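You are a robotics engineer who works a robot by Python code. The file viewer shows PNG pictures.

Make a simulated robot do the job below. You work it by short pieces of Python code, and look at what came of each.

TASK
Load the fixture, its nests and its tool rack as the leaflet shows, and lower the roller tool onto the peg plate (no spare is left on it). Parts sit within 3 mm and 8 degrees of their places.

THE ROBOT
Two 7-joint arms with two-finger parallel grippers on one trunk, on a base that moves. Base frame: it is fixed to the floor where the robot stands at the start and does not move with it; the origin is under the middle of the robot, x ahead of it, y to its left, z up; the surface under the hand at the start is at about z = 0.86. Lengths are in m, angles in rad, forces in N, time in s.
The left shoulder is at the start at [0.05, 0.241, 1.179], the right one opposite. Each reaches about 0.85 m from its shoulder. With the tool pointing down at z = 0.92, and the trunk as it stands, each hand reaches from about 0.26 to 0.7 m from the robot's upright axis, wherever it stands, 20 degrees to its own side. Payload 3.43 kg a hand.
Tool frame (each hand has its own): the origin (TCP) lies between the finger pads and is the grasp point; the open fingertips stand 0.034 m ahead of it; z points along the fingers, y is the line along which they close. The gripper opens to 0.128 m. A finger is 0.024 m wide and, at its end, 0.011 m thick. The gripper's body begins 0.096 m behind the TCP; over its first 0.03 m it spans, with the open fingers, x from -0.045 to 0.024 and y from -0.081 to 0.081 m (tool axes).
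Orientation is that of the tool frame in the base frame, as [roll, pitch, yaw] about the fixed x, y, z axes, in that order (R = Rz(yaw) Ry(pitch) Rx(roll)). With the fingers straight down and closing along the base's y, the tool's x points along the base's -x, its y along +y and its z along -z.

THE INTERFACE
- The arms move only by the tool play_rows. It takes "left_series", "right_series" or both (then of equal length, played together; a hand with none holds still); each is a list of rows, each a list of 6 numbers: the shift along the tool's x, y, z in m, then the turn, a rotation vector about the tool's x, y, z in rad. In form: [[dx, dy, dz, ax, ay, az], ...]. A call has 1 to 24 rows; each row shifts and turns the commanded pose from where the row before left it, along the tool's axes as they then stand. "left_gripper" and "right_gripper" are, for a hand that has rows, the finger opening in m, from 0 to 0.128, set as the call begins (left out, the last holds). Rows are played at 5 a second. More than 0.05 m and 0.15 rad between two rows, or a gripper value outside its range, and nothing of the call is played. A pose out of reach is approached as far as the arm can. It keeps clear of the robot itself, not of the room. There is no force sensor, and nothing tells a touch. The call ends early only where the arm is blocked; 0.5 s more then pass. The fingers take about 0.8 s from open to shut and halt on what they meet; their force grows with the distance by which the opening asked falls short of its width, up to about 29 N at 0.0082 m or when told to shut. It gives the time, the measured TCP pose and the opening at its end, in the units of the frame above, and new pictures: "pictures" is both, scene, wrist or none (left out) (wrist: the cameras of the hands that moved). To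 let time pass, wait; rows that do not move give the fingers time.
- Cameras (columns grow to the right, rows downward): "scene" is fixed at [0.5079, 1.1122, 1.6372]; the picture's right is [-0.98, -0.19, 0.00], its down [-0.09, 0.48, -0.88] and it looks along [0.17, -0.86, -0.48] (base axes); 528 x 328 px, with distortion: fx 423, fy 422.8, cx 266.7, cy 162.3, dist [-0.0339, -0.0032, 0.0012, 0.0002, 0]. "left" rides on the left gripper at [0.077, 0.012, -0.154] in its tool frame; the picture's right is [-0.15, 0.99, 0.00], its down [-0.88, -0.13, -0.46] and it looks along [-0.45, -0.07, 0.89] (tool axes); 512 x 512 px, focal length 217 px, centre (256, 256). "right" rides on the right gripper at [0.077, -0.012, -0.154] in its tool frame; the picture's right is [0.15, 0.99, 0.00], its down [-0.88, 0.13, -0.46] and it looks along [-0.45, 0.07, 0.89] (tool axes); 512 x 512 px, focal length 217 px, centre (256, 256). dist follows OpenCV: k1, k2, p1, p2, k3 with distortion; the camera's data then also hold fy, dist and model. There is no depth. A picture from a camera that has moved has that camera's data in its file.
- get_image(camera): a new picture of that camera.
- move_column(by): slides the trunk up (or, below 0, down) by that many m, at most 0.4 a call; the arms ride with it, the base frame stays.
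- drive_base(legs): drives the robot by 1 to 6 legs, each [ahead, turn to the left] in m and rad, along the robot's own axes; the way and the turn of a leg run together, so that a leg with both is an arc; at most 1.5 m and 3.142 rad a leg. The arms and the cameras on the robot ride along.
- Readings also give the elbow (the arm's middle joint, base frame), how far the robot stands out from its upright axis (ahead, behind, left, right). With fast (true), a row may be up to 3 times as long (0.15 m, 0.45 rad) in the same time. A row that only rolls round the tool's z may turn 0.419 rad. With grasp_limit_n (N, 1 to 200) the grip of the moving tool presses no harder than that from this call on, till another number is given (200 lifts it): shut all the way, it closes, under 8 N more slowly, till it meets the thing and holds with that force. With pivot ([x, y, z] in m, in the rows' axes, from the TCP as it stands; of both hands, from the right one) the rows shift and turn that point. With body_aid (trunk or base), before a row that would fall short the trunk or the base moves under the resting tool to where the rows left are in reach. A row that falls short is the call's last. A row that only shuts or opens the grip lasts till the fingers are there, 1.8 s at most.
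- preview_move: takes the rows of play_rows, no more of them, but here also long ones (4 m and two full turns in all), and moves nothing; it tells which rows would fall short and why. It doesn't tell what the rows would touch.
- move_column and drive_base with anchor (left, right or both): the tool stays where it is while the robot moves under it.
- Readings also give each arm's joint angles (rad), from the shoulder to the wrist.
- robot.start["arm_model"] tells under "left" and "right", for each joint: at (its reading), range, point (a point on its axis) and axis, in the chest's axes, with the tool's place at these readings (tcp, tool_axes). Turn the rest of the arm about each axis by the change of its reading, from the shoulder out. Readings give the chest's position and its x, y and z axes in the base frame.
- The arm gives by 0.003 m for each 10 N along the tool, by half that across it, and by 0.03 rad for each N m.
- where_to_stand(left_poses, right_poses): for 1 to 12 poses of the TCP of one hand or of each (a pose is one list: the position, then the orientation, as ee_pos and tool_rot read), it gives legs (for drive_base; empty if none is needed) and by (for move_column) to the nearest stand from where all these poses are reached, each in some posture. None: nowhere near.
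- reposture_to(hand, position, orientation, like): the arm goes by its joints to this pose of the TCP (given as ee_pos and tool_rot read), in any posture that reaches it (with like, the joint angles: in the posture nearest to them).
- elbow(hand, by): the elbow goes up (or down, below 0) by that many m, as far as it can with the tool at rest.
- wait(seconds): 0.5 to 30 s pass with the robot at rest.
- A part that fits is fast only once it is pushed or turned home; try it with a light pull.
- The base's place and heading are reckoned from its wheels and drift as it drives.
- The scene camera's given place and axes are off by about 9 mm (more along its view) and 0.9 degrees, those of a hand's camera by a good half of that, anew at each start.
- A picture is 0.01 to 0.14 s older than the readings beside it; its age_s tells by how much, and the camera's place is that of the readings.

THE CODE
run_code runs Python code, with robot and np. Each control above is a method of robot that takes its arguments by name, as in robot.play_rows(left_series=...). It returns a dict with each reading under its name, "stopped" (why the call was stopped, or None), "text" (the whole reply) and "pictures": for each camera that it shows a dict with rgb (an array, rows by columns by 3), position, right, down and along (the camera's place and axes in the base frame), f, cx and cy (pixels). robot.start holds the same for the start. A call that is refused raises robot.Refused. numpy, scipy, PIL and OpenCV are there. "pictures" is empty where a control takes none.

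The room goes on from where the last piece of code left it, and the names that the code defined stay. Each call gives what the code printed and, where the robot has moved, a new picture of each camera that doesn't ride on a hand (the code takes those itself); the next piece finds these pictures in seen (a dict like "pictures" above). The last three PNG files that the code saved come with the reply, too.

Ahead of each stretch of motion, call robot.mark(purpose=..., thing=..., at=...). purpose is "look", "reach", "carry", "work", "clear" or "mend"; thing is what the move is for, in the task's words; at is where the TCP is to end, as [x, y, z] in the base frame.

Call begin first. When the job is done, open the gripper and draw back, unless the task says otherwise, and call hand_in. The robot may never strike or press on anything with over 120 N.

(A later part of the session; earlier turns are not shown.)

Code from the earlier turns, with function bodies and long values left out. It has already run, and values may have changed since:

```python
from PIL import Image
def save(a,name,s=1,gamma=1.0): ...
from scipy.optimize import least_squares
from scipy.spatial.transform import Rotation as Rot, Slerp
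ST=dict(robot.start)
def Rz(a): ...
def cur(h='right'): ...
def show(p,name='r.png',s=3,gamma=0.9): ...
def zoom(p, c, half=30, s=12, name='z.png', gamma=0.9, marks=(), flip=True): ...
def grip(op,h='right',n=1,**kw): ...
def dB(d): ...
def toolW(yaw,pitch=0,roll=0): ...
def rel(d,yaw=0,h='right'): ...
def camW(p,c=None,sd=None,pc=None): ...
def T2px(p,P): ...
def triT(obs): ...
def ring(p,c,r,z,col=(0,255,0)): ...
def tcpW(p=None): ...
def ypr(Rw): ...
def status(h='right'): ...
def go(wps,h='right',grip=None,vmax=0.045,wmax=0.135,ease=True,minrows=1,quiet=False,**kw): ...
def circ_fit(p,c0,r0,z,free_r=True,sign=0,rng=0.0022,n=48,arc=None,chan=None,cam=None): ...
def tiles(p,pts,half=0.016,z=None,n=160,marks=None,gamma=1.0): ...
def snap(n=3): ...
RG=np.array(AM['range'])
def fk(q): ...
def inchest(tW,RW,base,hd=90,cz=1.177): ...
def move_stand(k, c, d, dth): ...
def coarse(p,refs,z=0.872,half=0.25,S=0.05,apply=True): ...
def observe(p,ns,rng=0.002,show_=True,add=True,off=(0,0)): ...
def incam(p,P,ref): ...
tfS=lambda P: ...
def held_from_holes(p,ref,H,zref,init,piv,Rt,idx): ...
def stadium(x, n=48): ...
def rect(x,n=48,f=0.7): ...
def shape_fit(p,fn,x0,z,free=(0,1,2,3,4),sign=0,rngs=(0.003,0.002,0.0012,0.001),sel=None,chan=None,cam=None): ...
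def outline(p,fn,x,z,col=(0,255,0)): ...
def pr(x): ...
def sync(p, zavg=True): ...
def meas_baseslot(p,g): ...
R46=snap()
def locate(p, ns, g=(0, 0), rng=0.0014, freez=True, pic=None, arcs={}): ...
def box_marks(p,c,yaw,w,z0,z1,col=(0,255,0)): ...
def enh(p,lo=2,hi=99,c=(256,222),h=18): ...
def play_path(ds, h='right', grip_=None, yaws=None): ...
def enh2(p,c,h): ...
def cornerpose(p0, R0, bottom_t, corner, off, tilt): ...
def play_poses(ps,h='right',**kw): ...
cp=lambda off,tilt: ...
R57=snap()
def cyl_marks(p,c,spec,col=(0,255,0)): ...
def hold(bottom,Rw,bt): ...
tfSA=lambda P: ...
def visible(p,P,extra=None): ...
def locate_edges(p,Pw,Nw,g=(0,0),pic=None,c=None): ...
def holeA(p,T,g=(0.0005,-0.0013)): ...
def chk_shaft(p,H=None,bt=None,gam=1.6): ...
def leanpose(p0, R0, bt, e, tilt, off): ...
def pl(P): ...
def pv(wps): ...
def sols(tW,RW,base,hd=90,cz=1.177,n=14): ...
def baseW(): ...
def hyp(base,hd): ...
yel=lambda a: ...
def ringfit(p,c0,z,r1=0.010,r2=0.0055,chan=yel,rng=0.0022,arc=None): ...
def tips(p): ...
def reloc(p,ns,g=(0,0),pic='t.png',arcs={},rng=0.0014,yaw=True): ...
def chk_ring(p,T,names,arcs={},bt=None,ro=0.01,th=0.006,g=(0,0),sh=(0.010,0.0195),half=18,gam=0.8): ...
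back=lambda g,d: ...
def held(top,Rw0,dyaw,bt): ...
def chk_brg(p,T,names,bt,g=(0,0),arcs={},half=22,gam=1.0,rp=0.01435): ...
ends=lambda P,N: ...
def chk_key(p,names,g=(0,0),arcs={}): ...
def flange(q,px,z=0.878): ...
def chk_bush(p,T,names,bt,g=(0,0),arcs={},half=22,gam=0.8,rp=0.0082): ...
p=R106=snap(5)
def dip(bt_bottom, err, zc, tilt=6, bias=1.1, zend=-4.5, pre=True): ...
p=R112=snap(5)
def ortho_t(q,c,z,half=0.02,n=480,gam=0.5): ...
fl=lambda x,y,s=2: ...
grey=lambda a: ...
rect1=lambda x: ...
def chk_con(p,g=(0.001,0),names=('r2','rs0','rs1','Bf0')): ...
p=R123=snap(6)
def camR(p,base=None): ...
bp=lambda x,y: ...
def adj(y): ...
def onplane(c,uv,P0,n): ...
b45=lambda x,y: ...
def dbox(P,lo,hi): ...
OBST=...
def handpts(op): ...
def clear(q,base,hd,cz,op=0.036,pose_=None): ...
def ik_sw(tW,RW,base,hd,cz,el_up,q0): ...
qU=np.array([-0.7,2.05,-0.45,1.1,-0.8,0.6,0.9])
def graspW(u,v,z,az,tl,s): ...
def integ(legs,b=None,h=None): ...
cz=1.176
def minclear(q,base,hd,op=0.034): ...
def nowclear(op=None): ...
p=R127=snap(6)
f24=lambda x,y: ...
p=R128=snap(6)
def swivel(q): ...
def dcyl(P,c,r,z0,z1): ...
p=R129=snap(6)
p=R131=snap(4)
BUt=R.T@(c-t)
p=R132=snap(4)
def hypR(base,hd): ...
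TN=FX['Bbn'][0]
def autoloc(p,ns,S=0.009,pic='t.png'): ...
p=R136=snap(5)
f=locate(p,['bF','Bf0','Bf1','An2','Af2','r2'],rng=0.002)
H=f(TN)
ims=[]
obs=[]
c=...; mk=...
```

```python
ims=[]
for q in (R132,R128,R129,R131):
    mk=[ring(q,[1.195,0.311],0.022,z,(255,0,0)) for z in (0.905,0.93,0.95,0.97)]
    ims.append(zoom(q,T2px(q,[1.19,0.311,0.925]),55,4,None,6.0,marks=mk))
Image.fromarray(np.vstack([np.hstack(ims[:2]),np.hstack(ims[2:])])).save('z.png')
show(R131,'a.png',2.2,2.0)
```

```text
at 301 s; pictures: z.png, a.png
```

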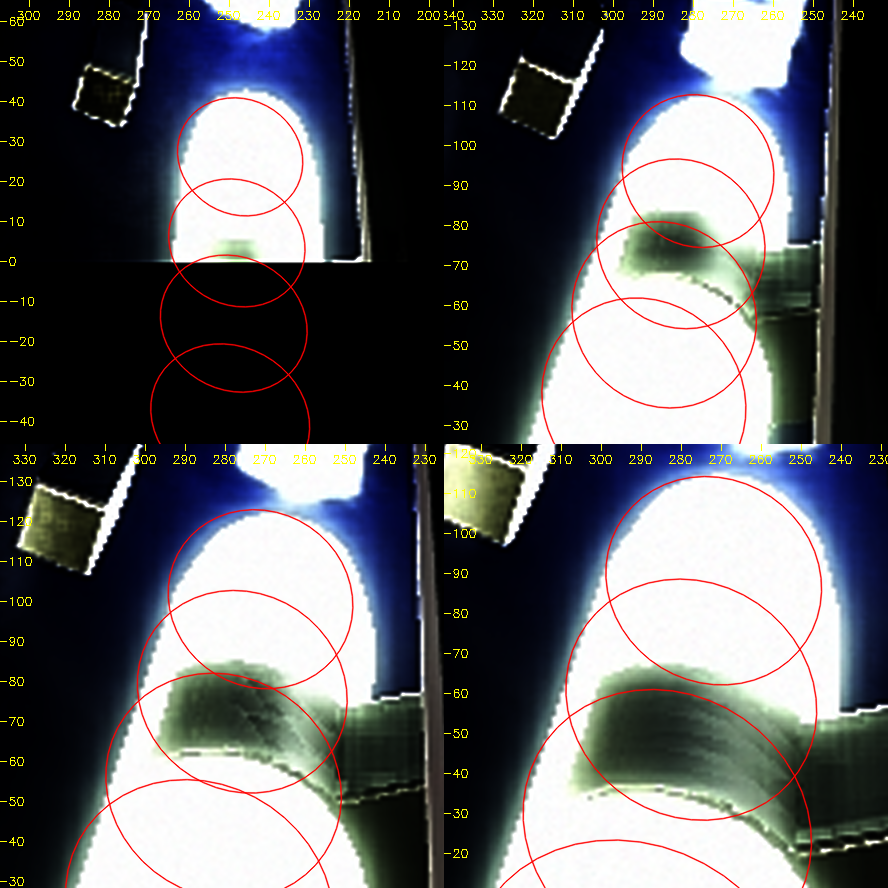

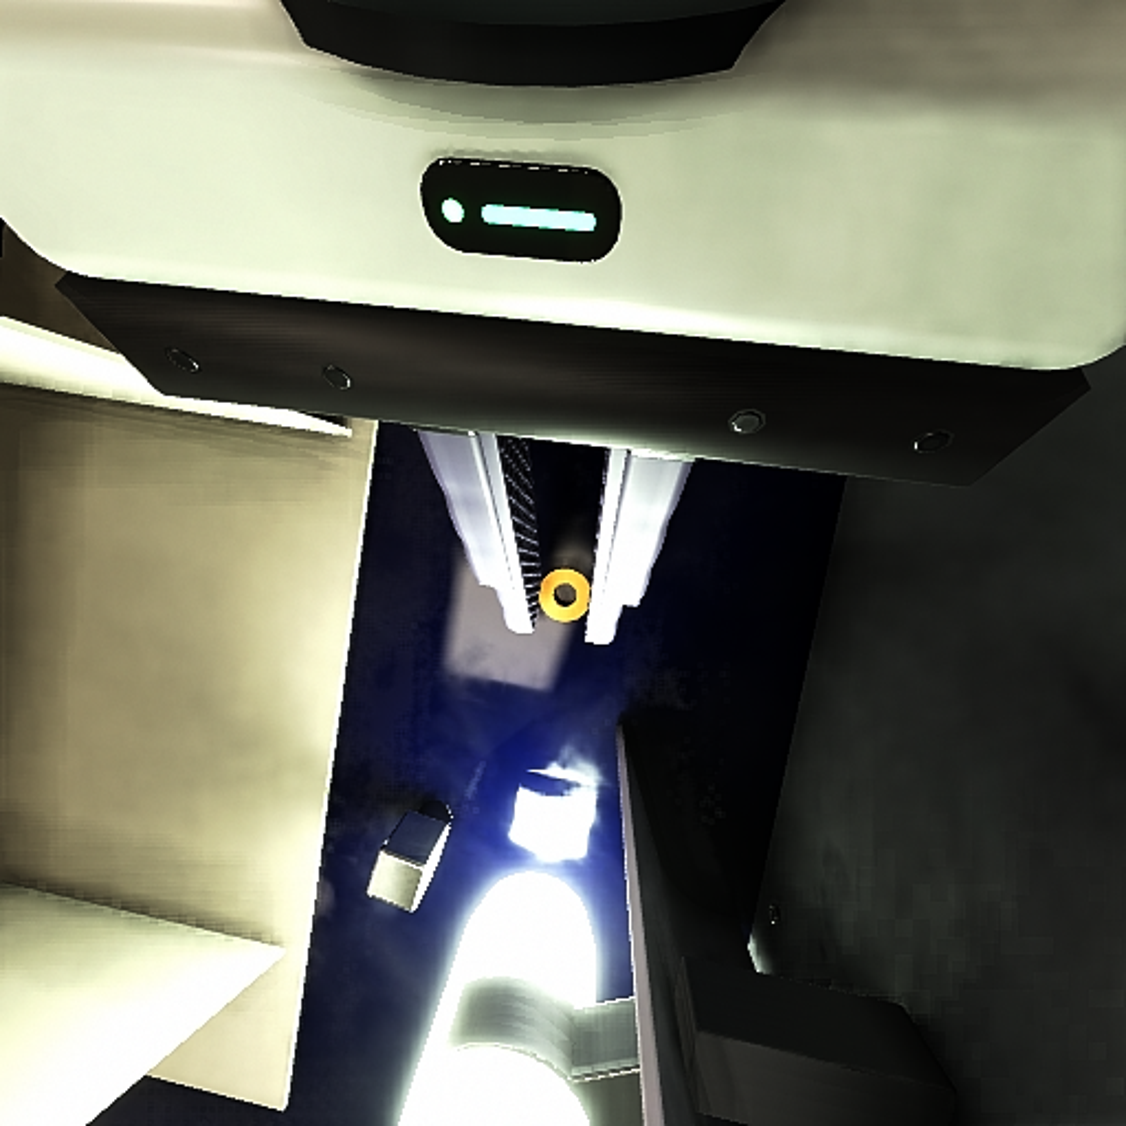

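```python
def dcap(P,c,r,z0): return np.sqrt(((P[:,:2]-c)**2).sum(1)+np.maximum(z0-P[:,2],0)**2)-r
OBST['lamp']=lambda P:np.minimum(dbox(P,[1.221,0.24,0.86],[1.3,0.374,2.2]),dcap(P,np.array([1.198,0.31]),0.0235,0.908))
def handpts(op):
    out=[]
    for sg in(-1,1):
        for z in np.r_[np.linspace(-0.096,0.006,10),0.012,0.02,0.027,0.034]:
            th=0.011 if z>0.007 else 0.019 if z>-0.04 else 0.023
            for x in(-0.012,0.012):
                for y in(op/2,op/2+th): out.append([x,sg*y,z,0])
    for z in(-0.096,-0.115,-0.135):
        for x in(-0.045,-0.01,0.024):
            for y in np.linspace(-0.081,0.081,9): out.append([x,y,z,0])
    out+=[[0.08,-0.012,-0.158,0.025],[0.06,-0.012,-0.175,0.02]]
    for z in(-0.15,-0.18,-0.21): out.append([0,0,z,0.045])
    out.append([0,0,-0.236,0.055]); return np.array(out)
def gaugeW(az,tl,G=(1.1442,0.3175),zc=0.890,dep=0.004):
    R=toolW(az-180,-tl); return np.array([G[0],G[1],zc])-R@[0,0,0.034-dep],R
qG=np.array([-0.4,1.85,-1.0,0.7,-1.0,0.9,1.6])
for base,hd in (((0.478,0.965),45),((0.478,0.965),55),((0.478,0.94),45),((0.478,0.94),55),((0.478,0.94),65)):
  for cz_ in (1.177,):
    best=[]
    for az in (-98,-92,-86):
      for tl in (42,48,54,60):
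       for eu in (80,110):
        t,R=gaugeW(az,tl); q,e=ik_sw(t,R,base,hd,cz_,eu,qG)
        if e<0.002 and q[3]>0.3:
            res,el=clear(q,base,hd,cz_,0.028); sc=lambda k:res[k][0]+(0.02 if res[k][1]=='fing' else 0); k=min(res,key=sc); best.append((round(sc(k),3),az,tl,eu,{k:v for k,v in res.items() if v[0]<0.035},q.round(2).tolist()))
    best.sort(key=lambda b:-b[0]); print(base,hd,cz_)
    for b_ in best[:3]: print('   ',b_)
```

```text
(0.478, 0.965) 45 1.177
    (-0.002, -92, 60, 110, {'leaf': (-0.002, 'fore'), 'strut': (0.003, 'body'), 'lamp': (0.007, 'fing'), 'stamp': (0.025, 'wrist')}, [-1.07, 1.92, -0.63, 0.91, -1.29, 0.79, 2.1])
    (-0.003, -86, 60, 110, {'leaf': (-0.003, 'fore'), 'strut': (0.007, 'body'), 'lamp': (0.006, 'fing'), 'stamp': (0.032, 'wrist')}, [-1.07, 2.0, -0.79, 1.05, -1.3, 0.6, 2.2])
    (-0.011, -92, 54, 110, {'leaf': (-0.011, 'fore'), 'strut': (0.009, 'body'), 'lamp': (0.004, 'fing')}, [-1.07, 1.96, -0.77, 0.88, -0.96, 0.69, 1.88])
(0.478, 0.965) 55 1.177
    (0.015, -98, 60, 110, {'leaf': (0.018, 'fore'), 'strut': (0.015, 'body'), 'lamp': (0.003, 'fing'), 'stamp': (0.022, 'wrist')}, [-1.07, 1.68, -0.75, 0.66, -1.05, 0.84, 1.92])
    (0.006, -98, 54, 110, {'leaf': (0.006, 'fore'), 'strut': (0.02, 'body'), 'lamp': (0.001, 'fing')}, [-0.94, 1.69, -0.97, 0.63, -0.78, 0.81, 1.72])
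    (0.005, -86, 60, 110, {'leaf': (0.005, 'fore'), 'strut': (0.007, 'body'), 'lamp': (0.006, 'fing'), 'stamp': (0.032, 'wrist')}, [-0.6, 1.8, -1.3, 1.01, -1.34, 0.54, 2.18])
(0.478, 0.94) 45 1.177
    (-0.005, -92, 60, 110, {'leaf': (-0.005, 'fore'), 'strut': (0.004, 'body'), 'lamp': (0.006, 'fing'), 'stamp': (0.025, 'wrist')}, [-1.07, 2.0, -0.67, 1.0, -1.27, 0.79, 2.17])
    (-0.005, -86, 60, 110, {'leaf': (-0.005, 'fore'), 'strut': (0.007, 'body'), 'lamp': (0.006, 'fing'), 'stamp': (0.032, 'wrist')}, [-1.07, 2.07, -0.79, 1.13, -1.32, 0.61, 2.28])
    (-0.01, -92, 42, 110, {'leaf': (-0.01, 'fore'), 'strut': (0.021, 'body'), 'lamp': (0.001, 'fing')}, [-0.92, 2.0, -0.96, 0.9, -0.51, 0.67, 1.5])
(0.478, 0.94) 55 1.177
    (0.016, -98, 60, 110, {'leaf': (0.018, 'fore'), 'strut': (0.016, 'body'), 'lamp': (0.002, 'fing'), 'stamp': (0.021, 'wrist')}, [-1.07, 1.77, -0.83, 0.79, -0.99, 0.82, 1.99])
    (0.004, -92, 60, 110, {'leaf': (0.012, 'fore'), 'strut': (0.004, 'body'), 'lamp': (0.006, 'fing'), 'stamp': (0.024, 'wrist')}, [-0.83, 1.83, -1.07, 0.97, -1.17, 0.67, 2.12])
    (0.003, -98, 54, 110, {'leaf': (0.003, 'fore'), 'strut': (0.02, 'body'), 'lamp': (0.001, 'fing')}, [-0.84, 1.78, -1.06, 0.79, -0.83, 0.78, 1.83])
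(0.478, 0.94) 65 1.177
    (0.018, -98, 60, 110, {'strut': (0.018, 'body'), 'lamp': (0.001, 'fing'), 'stamp': (0.02, 'wrist')}, [-1.07, 1.55, -1.09, 0.63, -0.64, 0.75, 1.8])
    (0.007, -86, 60, 110, {'leaf': (0.008, 'fore'), 'strut': (0.007, 'body'), 'lamp': (0.006, 'fing'), 'stamp': (0.032, 'wrist')}, [0.4, 1.78, -2.32, 1.02, -1.38, 0.51, 2.21])
    (0.004, -92, 60, 110, {'leaf': (0.018, 'fore'), 'strut': (0.004, 'body'), 'lamp': (0.006, 'fing'), 'stamp': (0.024, 'wrist')}, [0.54, 1.72, -2.45, 0.87, -1.15, 0.64, 2.03])
at 301 s; pictures: none, as the robot has not moved
```

```python
def ik_sw(tW,RW,base,hd,cz,el_up,q0):
    t,R=inchest(tW,RW,base,hd,cz)
    def f(q):
        a,b,pts=fk(q); s,e,w=pts[1],pts[3],pts[5]; ax=(w-s)/np.linalg.norm(w-s); n=(e-s)-ax*((e-s)@ax); up=np.array([0,0,1.])-ax*ax[2]; up/=np.linalg.norm(up); rt=np.cross(ax,up)
        return np.r_[a-t,0.2*Rot.from_matrix(b@R.T).as_rotvec(),0.02*((np.arctan2(n@up,n@rt)-np.radians(el_up)+np.pi)%(2*np.pi)-np.pi),0.0005*(q-q0)]
    lo,hi=RG[:,0]+0.08,RG[:,1]-0.08; s=least_squares(f,np.clip(q0,lo+1e-3,hi-1e-3),bounds=(lo,hi),max_nfev=80); return s.x,np.linalg.norm(s.fun[:6])
qF=np.array([1.8,1.3,1.5,0.8,0.4,0.8,1.0])
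for base,hd in (((0.478,0.965),35),((0.478,0.965),50),((0.478,0.965),60),((0.478,0.945),50),((0.478,0.945),60)):
    best=[]
    for az in (-98,-92):
      for tl in (42,48,54):
       for eu in (150,180):
        t,R=gaugeW(az,tl); q,e=ik_sw(t,R,base,hd,1.177,eu,qF)
        if e<0.002 and q[3]>0.4:
            res,el=clear(q,base,hd,1.177,0.028); sc=lambda k:res[k][0]+(0.03 if res[k][1]=='fing' else 0); k=min(res,key=sc); best.append((round(sc(k),3),az,tl,eu,{k:v for k,v in res.items() if v[0]<0.045},q.round(2).tolist(),el.round(2).tolist()))
    best.sort(key=lambda b:-b[0]); print(base,hd)
    for b_ in best[:3]: print('   ',b_)
```

```text
(0.478, 0.965) 35
    (0.016, -98, 54, 180, {'leaf': (0.016, 'fore'), 'strut': (0.02, 'body'), 'lamp': (0.001, 'fing'), 'stamp': (0.043, 'wrist')}, [1.27, 0.77, 1.84, 0.59, 0.7, 0.93, 1.35], [0.95, 0.72, 1.11])
    (0.009, -92, 54, 150, {'leaf': (0.009, 'fore'), 'strut': (0.009, 'body'), 'lamp': (0.004, 'fing')}, [1.55, 0.75, 2.15, 0.82, 0.1, 0.65, 1.45], [0.96, 0.74, 1.16])
    (0.009, -92, 54, 180, {'leaf': (0.02, 'fore'), 'strut': (0.009, 'body'), 'lamp': (0.004, 'fing')}, [1.3, 0.67, 1.83, 0.82, 0.81, 0.75, 1.15], [0.96, 0.75, 1.11])
(0.478, 0.965) 50
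    (0.02, -98, 54, 150, {'leaf': (0.025, 'fore'), 'strut': (0.02, 'body'), 'lamp': (0.001, 'fing'), 'stamp': (0.043, 'wrist')}, [1.43, 1.17, 2.26, 0.67, 0.1, 0.74, 1.46], [0.98, 0.74, 1.15])
    (0.02, -98, 54, 180, {'leaf': (0.035, 'fore'), 'strut': (0.02, 'body'), 'lamp': (0.001, 'fing'), 'stamp': (0.043, 'wrist')}, [1.11, 1.08, 2.06, 0.67, 0.75, 0.81, 1.23], [0.98, 0.75, 1.11])
    (0.016, -98, 48, 180, {'leaf': (0.016, 'fore'), 'strut': (0.024, 'body'), 'lamp': (-0.0, 'fing')}, [1.14, 1.14, 2.02, 0.63, 0.89, 0.88, 1.11], [0.98, 0.74, 1.12])
(0.478, 0.965) 60
    (0.014, -92, 48, 180, {'leaf': (0.018, 'fore'), 'strut': (0.014, 'body'), 'lamp': (0.003, 'fing')}, [0.77, 1.33, 2.42, 0.71, 1.03, 0.73, 0.86], [0.99, 0.76, 1.12])
    (0.009, -92, 54, 150, {'leaf': (0.026, 'fore'), 'strut': (0.009, 'body'), 'lamp': (0.004, 'fing')}, [1.41, 1.4, 2.3, 0.77, 0.15, 0.53, 1.29], [1.0, 0.77, 1.16])
    (0.009, -92, 54, 180, {'leaf': (0.036, 'fore'), 'strut': (0.009, 'body'), 'lamp': (0.004, 'fing')}, [0.82, 1.26, 2.38, 0.77, 0.9, 0.63, 0.98], [1.0, 0.78, 1.11])
(0.478, 0.945) 50
    (0.021, -98, 48, 180, {'leaf': (0.021, 'fore'), 'strut': (0.024, 'body'), 'lamp': (-0.0, 'fing')}, [1.21, 1.05, 1.96, 0.76, 0.92, 0.85, 1.07], [0.99, 0.75, 1.12])
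    (0.02, -98, 54, 150, {'leaf': (0.027, 'fore'), 'strut': (0.02, 'body'), 'lamp': (0.001, 'fing'), 'stamp': (0.043, 'wrist')}, [1.51, 1.1, 2.19, 0.78, 0.1, 0.7, 1.47], [0.99, 0.74, 1.16])
    (0.02, -98, 54, 180, {'leaf': (0.038, 'fore'), 'strut': (0.02, 'body'), 'lamp': (0.001, 'fing'), 'stamp': (0.043, 'wrist')}, [1.18, 1.0, 2.0, 0.78, 0.78, 0.79, 1.21], [0.99, 0.76, 1.11])
(0.478, 0.945) 60
    (0.023, -98, 48, 180, {'leaf': (0.023, 'fore'), 'strut': (0.024, 'body'), 'lamp': (-0.0, 'fing')}, [0.82, 1.31, 2.36, 0.65, 0.91, 0.84, 1.05], [0.99, 0.75, 1.12])
    (0.02, -98, 54, 150, {'leaf': (0.032, 'fore'), 'strut': (0.02, 'body'), 'lamp': (0.001, 'fing'), 'stamp': (0.043, 'wrist')}, [1.34, 1.38, 2.37, 0.7, 0.1, 0.69, 1.42], [1.0, 0.75, 1.15])
    (0.02, -98, 54, 180, {'leaf': (0.042, 'fore'), 'strut': (0.02, 'body'), 'lamp': (0.001, 'fing'), 'stamp': (0.043, 'wrist')}, [0.85, 1.25, 2.34, 0.7, 0.78, 0.77, 1.18], [1.0, 0.77, 1.11])
at 301 s; pictures: none, as the robot has not moved
```

```python
base,hd=(0.475,0.967),52
qT=np.array([0.22,2.28,-0.06,2.16,-1.36,1.58,2.03])
Rg=toolW(-98-180,-54)
tipsP=[(1.12,0.70,1.04),(1.15,0.60,1.0),(1.156,0.45,0.972),(1.152,0.378,0.935),(1.1478,0.343,0.906),(1.1445,0.3195,0.888)]
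q=np.array([1.6,0.9,1.6,1.5,0.7,0.9,1.2]); qs=[]
for tp in tipsP:
    q,e=ik_sw(np.array(tp)-Rg@[0,0,0.034],Rg,base,hd,1.176,172,q); res,el=clear(q,base,hd,1.176,0.027); qs.append(q); print(tp,q.round(2),round(e,4),{k:v for k,v in res.items() if v[0]<0.05},el.round(2))
for k in (0,1):
  print('swing to',k)
  for s_ in np.linspace(0,1,9):
    q=qT+(qs[k]-qT)*s_; t=Rz(np.radians(hd))@fk(q)[0]+[*base,cz]; print('  ',t.round(3),minclear(q,base,hd))
```

```text
(1.12, 0.7, 1.04) [1.7  0.01 1.64 1.58 0.54 1.11 1.3 ] 0.0 {} [0.9  1.09 1.22]
(1.15, 0.6, 1.0) [1.64 0.3  1.68 1.43 0.61 0.96 1.24] 0.0 {'post': (0.041, 'body')} [0.96 1.02 1.19]
(1.156, 0.45, 0.972) [1.58 0.7  1.73 1.18 0.67 0.82 1.13] 0.0 {'leaf': (0.048, 'body'), 'wall': (0.037, 'body'), 'post': (0.043, 'wrist')} [1.   0.9  1.17]
(1.152, 0.378, 0.935) [1.46 0.93 1.85 0.96 0.66 0.78 1.17] 0.0 {'strut': (0.037, 'body'), 'wall': (0.041, 'body'), 'lamp': (0.038, 'fing'), 'stamp': (0.043, 'body')} [1.   0.83 1.15]
(1.1478, 0.343, 0.906) [1.31 1.06 2.   0.79 0.62 0.77 1.23] 0.0 {'strut': (0.024, 'body'), 'wall': (0.045, 'body'), 'lamp': (0.012, 'fing'), 'stamp': (0.04, 'body')} [1.   0.79 1.13]
(1.1445, 0.3195, 0.888) [1.15 1.15 2.16 0.64 0.58 0.79 1.29] 0.0 {'leaf': (0.036, 'fore'), 'strut': (0.021, 'body'), 'wall': (0.049, 'body'), 'lamp': (0.004, 'fing'), 'stamp': (0.041, 'wrist')} [0.98 0.76 1.12]
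swing to 0
   [1.05  0.904 1.122] ('box', (0.228, 'upper'), 0.283, array([0.87, 0.69, 1.38]))
   [1.    1.007 1.174] ('leaf', (0.2, 'upper'), 0.2, array([0.9 , 0.66, 1.3 ]))
   [0.927 1.049 1.29 ] ('leaf', (0.13, 'upper'), 0.13, array([0.93, 0.66, 1.23]))
   [0.848 0.993 1.412] ('leaf', (0.104, 'upper'), 0.104, array([0.96, 0.7 , 1.16]))
   [0.796 0.85  1.476] ('leaf', (0.142, 'upper'), 0.142, array([0.99, 0.76, 1.12]))
   [0.802 0.682 1.442] ('leaf', (0.168, 'fore'), 0.168, array([1.  , 0.85, 1.11]))
   [0.879 0.572 1.321] ('leaf', (0.127, 'wrist'), 0.127, array([0.99, 0.94, 1.12]))
   [1.004 0.583 1.171] ('leaf', (0.041, 'fing'), 0.041, array([0.96, 1.02, 1.16]))
   [1.124 0.727 1.06 ] ('post', (0.123, 'body'), 0.138, array([0.9 , 1.09, 1.22]))
swing to 1
   [1.05  0.904 1.122] ('box', (0.228, 'upper'), 0.283, array([0.87, 0.69, 1.38]))
   [1.005 1.008 1.183] ('leaf', (0.21, 'upper'), 0.21, array([0.89, 0.66, 1.31]))
   [0.934 1.049 1.307] ('leaf', (0.146, 'upper'), 0.146, array([0.92, 0.65, 1.25]))
   [0.853 0.988 1.44 ] ('leaf', (0.107, 'upper'), 0.107, array([0.95, 0.68, 1.19]))
   [0.794 0.832 1.511] ('leaf', (0.116, 'upper'), 0.116, array([0.97, 0.72, 1.14]))
   [0.793 0.641 1.477] ('leaf', (0.142, 'fore'), 0.142, array([0.99, 0.79, 1.12]))
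   [0.868 0.502 1.341] ('leaf', (0.098, 'wrist'), 0.098, array([1.  , 0.87, 1.12]))
   [1.005 0.49  1.163] ('leaf', (0.01, 'body'), 0.01, array([0.99, 0.95, 1.15]))
   [1.154 0.627 1.02 ] ('post', (0.041, 'body'), 0.109, array([0.96, 1.02, 1.19]))
at 301 s; pictures: none, as the robot has not moved
```

```python
import inspect
names="cur pose status baseW integ drive W WR rel tool toolW pinch graspW gaugeW hold held back go pv hyp hypR play_path play_poses leanpose dip grip snap sync tcpW tips ypr pl show top zoom tiles fl px2T T2px triT circ_fit shape_fit rect rect1 stadium outline ring cyl_marks fingers ringfit flange yel grey coarse locate reloc autoloc move_stand chk_ring chk_brg chk_bush chk_shaft fk ik ik_sw clear minclear nowclear swivel".split()
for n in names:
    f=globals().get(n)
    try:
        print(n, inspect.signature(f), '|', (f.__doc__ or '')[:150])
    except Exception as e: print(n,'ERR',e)
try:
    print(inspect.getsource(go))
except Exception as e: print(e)
status()
print(ST)
```

```text
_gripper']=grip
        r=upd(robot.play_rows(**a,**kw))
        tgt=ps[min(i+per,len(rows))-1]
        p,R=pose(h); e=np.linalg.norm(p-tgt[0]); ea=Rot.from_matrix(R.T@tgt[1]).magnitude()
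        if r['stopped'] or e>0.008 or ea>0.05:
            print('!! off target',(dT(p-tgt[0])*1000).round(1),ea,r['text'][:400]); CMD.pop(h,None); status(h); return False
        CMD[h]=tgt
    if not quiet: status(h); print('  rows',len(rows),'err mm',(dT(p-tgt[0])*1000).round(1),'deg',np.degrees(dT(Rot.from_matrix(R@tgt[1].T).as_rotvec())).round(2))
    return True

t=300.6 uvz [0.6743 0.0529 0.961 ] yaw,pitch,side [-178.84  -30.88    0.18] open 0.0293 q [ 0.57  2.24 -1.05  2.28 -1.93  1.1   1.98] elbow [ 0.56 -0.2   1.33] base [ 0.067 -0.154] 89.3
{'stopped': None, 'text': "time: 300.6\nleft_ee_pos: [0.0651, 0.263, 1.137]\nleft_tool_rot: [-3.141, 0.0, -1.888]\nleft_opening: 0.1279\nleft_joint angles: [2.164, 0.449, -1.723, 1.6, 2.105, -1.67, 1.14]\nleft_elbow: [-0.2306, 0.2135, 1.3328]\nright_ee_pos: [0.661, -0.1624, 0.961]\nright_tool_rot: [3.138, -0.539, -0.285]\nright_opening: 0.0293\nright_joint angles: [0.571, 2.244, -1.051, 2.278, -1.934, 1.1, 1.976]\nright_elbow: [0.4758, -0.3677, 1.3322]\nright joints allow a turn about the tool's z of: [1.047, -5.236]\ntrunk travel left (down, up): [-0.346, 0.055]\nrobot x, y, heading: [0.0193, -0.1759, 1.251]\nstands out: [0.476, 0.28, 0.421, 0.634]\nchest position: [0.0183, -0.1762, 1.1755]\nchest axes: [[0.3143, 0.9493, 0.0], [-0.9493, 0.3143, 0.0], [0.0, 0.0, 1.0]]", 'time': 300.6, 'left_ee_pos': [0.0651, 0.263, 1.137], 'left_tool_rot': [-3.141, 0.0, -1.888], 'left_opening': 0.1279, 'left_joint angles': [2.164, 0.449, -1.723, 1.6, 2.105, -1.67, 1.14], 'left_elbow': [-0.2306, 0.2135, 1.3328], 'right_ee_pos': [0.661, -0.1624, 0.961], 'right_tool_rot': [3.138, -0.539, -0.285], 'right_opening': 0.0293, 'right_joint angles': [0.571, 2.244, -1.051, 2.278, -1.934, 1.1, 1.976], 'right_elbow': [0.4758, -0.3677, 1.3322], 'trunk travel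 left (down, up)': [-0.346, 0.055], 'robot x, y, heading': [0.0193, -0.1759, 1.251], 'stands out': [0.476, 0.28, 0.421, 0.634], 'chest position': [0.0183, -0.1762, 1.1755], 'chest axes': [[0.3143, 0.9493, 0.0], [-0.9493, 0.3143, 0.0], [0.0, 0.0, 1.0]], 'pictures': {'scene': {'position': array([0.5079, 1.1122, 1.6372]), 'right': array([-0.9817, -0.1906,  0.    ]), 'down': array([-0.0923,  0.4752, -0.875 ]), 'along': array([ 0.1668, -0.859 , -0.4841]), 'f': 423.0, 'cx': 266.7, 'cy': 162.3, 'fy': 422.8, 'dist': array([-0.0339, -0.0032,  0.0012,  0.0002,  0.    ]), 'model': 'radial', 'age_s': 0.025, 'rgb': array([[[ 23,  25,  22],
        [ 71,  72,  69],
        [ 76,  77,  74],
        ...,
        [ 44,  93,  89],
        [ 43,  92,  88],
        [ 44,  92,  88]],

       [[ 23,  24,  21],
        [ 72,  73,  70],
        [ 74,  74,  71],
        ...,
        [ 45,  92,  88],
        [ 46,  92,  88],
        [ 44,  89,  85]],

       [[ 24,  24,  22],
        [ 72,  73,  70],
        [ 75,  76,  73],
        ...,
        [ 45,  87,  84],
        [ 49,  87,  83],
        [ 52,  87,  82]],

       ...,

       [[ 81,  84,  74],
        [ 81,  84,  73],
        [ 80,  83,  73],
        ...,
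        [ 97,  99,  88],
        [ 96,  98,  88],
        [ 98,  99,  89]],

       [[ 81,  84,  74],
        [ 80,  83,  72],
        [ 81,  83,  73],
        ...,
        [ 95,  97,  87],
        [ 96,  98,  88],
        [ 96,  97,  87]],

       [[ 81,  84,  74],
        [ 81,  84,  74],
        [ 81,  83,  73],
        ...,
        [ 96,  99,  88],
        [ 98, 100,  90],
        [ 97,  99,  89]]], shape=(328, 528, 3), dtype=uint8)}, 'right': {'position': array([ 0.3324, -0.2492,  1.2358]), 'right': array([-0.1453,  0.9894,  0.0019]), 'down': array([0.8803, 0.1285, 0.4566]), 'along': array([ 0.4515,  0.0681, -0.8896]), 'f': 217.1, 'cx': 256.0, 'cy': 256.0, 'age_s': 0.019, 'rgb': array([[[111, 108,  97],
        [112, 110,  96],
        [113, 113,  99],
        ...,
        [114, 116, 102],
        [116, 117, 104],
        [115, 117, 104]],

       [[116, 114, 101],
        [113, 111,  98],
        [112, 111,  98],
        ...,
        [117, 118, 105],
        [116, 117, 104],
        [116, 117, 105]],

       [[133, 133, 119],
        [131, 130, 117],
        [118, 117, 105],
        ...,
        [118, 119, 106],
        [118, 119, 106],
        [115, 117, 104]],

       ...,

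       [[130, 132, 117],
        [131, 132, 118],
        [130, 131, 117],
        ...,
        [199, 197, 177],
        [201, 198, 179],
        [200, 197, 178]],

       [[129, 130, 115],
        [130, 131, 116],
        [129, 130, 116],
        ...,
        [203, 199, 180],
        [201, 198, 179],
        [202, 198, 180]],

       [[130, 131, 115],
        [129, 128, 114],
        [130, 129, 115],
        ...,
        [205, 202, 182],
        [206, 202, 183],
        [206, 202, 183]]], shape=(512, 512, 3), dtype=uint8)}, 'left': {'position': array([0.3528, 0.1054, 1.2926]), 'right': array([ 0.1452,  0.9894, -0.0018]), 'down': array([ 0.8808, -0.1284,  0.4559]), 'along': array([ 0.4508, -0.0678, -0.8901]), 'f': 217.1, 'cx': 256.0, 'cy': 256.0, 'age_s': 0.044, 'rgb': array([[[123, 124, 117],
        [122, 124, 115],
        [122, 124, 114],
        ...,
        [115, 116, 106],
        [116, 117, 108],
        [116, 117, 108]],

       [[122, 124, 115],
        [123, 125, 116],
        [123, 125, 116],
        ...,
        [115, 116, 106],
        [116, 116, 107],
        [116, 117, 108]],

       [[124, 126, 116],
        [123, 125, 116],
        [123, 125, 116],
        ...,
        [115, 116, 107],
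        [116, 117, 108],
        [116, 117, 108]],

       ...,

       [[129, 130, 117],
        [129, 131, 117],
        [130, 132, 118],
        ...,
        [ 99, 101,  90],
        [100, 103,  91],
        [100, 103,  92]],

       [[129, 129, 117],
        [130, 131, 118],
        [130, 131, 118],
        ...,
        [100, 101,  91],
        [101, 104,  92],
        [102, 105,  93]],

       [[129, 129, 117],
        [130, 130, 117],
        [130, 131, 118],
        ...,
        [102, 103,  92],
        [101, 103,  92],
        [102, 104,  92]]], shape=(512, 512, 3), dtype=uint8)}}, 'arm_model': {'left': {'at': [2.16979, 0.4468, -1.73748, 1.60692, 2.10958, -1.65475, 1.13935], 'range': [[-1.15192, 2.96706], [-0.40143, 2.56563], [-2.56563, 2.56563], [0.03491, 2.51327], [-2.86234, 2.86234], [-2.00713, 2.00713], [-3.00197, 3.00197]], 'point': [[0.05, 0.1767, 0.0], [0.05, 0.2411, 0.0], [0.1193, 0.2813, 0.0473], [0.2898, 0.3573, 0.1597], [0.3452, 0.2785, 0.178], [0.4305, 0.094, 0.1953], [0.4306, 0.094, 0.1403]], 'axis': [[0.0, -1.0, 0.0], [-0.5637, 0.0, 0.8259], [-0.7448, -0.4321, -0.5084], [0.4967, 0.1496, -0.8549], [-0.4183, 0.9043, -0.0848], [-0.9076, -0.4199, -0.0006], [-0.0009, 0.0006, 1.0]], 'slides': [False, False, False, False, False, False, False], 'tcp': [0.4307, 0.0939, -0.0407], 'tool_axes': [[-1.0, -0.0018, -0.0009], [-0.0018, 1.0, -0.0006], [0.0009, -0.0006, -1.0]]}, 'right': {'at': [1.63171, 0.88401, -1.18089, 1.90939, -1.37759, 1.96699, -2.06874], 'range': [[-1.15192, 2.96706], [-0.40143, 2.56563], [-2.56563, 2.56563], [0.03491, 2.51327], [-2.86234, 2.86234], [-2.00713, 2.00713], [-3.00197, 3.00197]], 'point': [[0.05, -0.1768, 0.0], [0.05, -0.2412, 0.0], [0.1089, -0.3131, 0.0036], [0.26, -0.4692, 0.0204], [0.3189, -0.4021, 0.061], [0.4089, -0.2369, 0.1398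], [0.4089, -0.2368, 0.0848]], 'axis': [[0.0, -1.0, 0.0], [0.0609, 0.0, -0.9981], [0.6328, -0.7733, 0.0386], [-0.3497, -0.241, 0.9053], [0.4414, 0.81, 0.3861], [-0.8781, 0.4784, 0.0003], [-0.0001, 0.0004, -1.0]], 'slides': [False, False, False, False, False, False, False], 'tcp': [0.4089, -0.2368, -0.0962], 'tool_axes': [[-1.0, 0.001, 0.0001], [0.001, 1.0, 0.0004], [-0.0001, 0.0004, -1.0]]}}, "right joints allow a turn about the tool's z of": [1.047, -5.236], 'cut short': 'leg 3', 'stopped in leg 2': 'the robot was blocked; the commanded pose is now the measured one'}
at 301 s; pictures: none, as the robot has not moved
```

```python
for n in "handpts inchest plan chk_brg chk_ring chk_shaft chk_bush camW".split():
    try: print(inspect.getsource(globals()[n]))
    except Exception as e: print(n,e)
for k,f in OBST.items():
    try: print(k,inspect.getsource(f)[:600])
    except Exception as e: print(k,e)
print(cz,qU,qF,qT)
p=snap(); R137=p; show(p,'r.png',2)
```

```text
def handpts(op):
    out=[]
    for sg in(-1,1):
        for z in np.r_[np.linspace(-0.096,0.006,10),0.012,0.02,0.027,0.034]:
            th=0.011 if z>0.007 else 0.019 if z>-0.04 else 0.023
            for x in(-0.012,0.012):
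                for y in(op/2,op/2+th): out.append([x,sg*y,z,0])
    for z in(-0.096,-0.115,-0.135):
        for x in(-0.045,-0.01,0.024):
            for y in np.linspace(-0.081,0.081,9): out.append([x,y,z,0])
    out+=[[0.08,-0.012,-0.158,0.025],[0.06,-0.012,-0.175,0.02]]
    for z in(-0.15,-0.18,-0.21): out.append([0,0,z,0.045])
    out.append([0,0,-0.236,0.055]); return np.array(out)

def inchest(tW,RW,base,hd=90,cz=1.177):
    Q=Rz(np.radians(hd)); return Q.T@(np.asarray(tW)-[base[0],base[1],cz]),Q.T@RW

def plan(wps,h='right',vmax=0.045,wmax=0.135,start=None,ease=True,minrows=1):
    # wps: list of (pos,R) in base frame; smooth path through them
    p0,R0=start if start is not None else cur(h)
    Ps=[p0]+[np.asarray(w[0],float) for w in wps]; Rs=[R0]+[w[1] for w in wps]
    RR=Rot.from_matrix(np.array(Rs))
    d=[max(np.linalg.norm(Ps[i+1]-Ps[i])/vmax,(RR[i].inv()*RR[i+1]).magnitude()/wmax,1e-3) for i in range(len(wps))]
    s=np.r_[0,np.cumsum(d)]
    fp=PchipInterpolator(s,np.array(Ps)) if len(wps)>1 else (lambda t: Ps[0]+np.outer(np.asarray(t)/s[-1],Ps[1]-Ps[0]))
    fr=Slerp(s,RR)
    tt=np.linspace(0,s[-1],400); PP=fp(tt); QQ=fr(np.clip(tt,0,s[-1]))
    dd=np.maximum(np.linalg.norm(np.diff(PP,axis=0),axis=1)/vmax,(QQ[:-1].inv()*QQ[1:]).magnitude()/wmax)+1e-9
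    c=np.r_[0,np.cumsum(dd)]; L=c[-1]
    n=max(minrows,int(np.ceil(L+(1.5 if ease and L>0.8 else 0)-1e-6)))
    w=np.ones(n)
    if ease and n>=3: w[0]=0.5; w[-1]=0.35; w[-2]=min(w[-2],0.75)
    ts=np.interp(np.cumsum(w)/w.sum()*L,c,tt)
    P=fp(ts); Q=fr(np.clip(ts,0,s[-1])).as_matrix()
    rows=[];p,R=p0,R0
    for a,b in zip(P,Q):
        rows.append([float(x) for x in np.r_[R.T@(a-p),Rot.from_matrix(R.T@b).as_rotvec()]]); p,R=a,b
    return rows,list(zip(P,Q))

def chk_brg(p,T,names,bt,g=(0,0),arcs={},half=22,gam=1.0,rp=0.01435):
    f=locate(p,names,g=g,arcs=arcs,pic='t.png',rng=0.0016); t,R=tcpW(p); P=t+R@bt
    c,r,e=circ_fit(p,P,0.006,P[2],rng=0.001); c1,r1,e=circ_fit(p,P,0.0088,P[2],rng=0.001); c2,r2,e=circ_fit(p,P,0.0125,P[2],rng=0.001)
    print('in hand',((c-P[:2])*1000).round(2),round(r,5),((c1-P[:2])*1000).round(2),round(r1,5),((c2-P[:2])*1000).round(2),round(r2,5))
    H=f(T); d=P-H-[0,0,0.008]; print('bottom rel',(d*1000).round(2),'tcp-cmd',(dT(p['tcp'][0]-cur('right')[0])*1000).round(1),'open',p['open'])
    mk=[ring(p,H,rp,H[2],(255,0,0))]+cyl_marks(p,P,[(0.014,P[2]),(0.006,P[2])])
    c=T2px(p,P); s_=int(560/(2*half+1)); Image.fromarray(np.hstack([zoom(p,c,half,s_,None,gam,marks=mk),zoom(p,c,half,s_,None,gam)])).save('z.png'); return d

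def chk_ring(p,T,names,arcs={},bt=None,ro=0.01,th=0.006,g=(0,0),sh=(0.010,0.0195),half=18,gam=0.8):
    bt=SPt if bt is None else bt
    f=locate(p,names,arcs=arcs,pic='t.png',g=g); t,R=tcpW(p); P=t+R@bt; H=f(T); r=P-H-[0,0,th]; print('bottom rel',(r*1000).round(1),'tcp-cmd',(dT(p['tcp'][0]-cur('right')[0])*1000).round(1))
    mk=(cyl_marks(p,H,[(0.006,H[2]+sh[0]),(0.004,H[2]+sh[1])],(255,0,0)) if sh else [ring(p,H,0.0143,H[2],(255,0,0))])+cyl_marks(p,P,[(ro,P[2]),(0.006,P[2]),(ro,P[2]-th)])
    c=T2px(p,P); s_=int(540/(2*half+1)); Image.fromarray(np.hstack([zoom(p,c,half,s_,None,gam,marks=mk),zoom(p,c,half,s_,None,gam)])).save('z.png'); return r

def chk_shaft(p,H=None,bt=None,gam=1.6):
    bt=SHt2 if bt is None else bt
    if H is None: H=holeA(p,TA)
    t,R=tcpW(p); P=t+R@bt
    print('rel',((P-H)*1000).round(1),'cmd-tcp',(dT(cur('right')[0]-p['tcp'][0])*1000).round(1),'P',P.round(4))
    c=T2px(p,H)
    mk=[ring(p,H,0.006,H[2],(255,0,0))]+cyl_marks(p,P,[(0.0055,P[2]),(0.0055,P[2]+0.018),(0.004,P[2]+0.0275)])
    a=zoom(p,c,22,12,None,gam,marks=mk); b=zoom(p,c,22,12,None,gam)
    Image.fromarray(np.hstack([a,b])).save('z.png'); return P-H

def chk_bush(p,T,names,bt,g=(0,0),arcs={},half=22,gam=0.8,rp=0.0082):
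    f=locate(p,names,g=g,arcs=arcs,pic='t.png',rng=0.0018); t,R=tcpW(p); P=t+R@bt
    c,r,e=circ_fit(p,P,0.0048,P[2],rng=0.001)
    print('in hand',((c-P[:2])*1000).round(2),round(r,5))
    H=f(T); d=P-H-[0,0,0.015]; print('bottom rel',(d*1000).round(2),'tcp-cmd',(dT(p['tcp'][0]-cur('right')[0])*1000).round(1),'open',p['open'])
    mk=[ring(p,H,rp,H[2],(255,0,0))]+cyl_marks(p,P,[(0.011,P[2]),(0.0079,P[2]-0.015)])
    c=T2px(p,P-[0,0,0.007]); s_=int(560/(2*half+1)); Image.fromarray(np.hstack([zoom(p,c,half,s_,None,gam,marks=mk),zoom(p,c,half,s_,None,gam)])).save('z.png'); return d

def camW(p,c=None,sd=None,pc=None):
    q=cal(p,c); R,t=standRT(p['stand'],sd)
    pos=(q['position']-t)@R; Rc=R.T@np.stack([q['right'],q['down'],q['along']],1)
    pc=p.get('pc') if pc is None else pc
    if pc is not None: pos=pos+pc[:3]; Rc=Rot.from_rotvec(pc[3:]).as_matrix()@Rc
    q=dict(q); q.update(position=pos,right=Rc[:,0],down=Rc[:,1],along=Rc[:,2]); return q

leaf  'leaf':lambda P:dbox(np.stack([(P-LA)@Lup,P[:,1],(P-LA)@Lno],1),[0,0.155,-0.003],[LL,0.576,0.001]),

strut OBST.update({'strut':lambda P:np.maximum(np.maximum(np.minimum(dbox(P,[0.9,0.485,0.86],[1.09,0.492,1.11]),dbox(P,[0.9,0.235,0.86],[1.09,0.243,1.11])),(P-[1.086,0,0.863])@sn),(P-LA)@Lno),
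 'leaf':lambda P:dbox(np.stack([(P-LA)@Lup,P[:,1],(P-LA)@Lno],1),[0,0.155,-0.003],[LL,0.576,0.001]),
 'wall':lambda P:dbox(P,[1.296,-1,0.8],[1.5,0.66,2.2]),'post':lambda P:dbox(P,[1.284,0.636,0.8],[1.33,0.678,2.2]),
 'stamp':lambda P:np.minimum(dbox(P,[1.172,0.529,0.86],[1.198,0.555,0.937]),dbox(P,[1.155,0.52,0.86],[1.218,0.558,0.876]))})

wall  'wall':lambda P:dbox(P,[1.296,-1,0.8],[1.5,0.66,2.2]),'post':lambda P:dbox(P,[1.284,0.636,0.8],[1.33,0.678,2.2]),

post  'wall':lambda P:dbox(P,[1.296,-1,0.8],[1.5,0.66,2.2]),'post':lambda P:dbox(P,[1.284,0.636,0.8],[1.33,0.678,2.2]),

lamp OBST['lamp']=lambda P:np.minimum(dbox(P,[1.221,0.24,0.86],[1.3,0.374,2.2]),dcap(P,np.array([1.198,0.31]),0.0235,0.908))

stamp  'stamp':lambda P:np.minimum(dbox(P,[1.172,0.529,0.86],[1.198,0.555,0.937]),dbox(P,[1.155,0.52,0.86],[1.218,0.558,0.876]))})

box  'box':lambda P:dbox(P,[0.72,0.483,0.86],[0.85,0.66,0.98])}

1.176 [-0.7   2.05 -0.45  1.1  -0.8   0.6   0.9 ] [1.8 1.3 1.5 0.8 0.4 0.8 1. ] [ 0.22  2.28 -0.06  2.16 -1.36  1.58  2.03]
at 301 s; pictures: r.png
```

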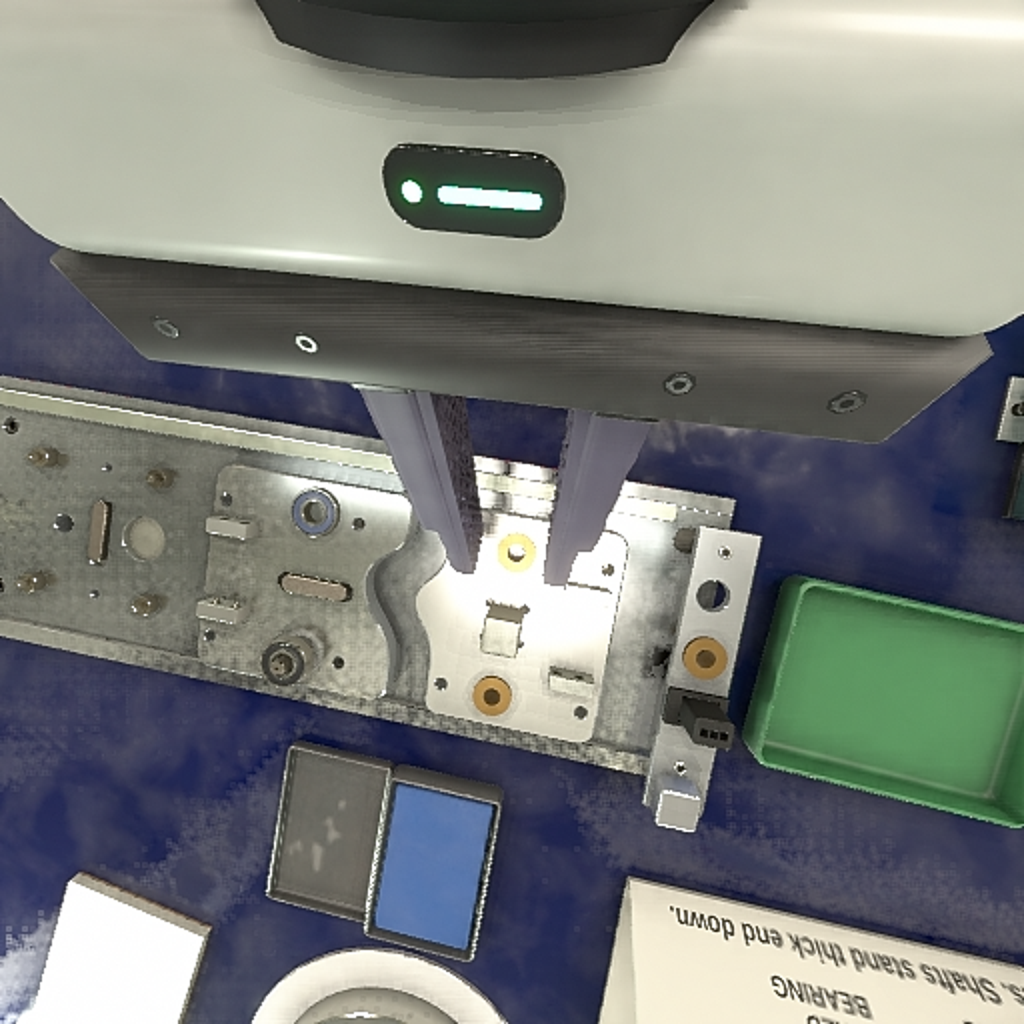

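```python
for nm,f in (('R126','a.png'),('R127','b.png'),('R132','c.png')):
    p=globals()[nm]; t,R=tcpW(p); print(nm,t.round(3),ypr(R)); save(p['rgb'],f,2,0.85)
```

```text
R126 [1.009 0.95  1.109] [ 1.5512e+02 -9.0000e-02 -4.0000e-01]
R127 [1.147 0.635 1.013] [ 94.92 -28.01  -0.19]
R132 [1.145 0.632 1.021] [ 9.119e+01 -3.096e+01  3.000e-02]
at 301 s; pictures: a.png, b.png, c.png
```

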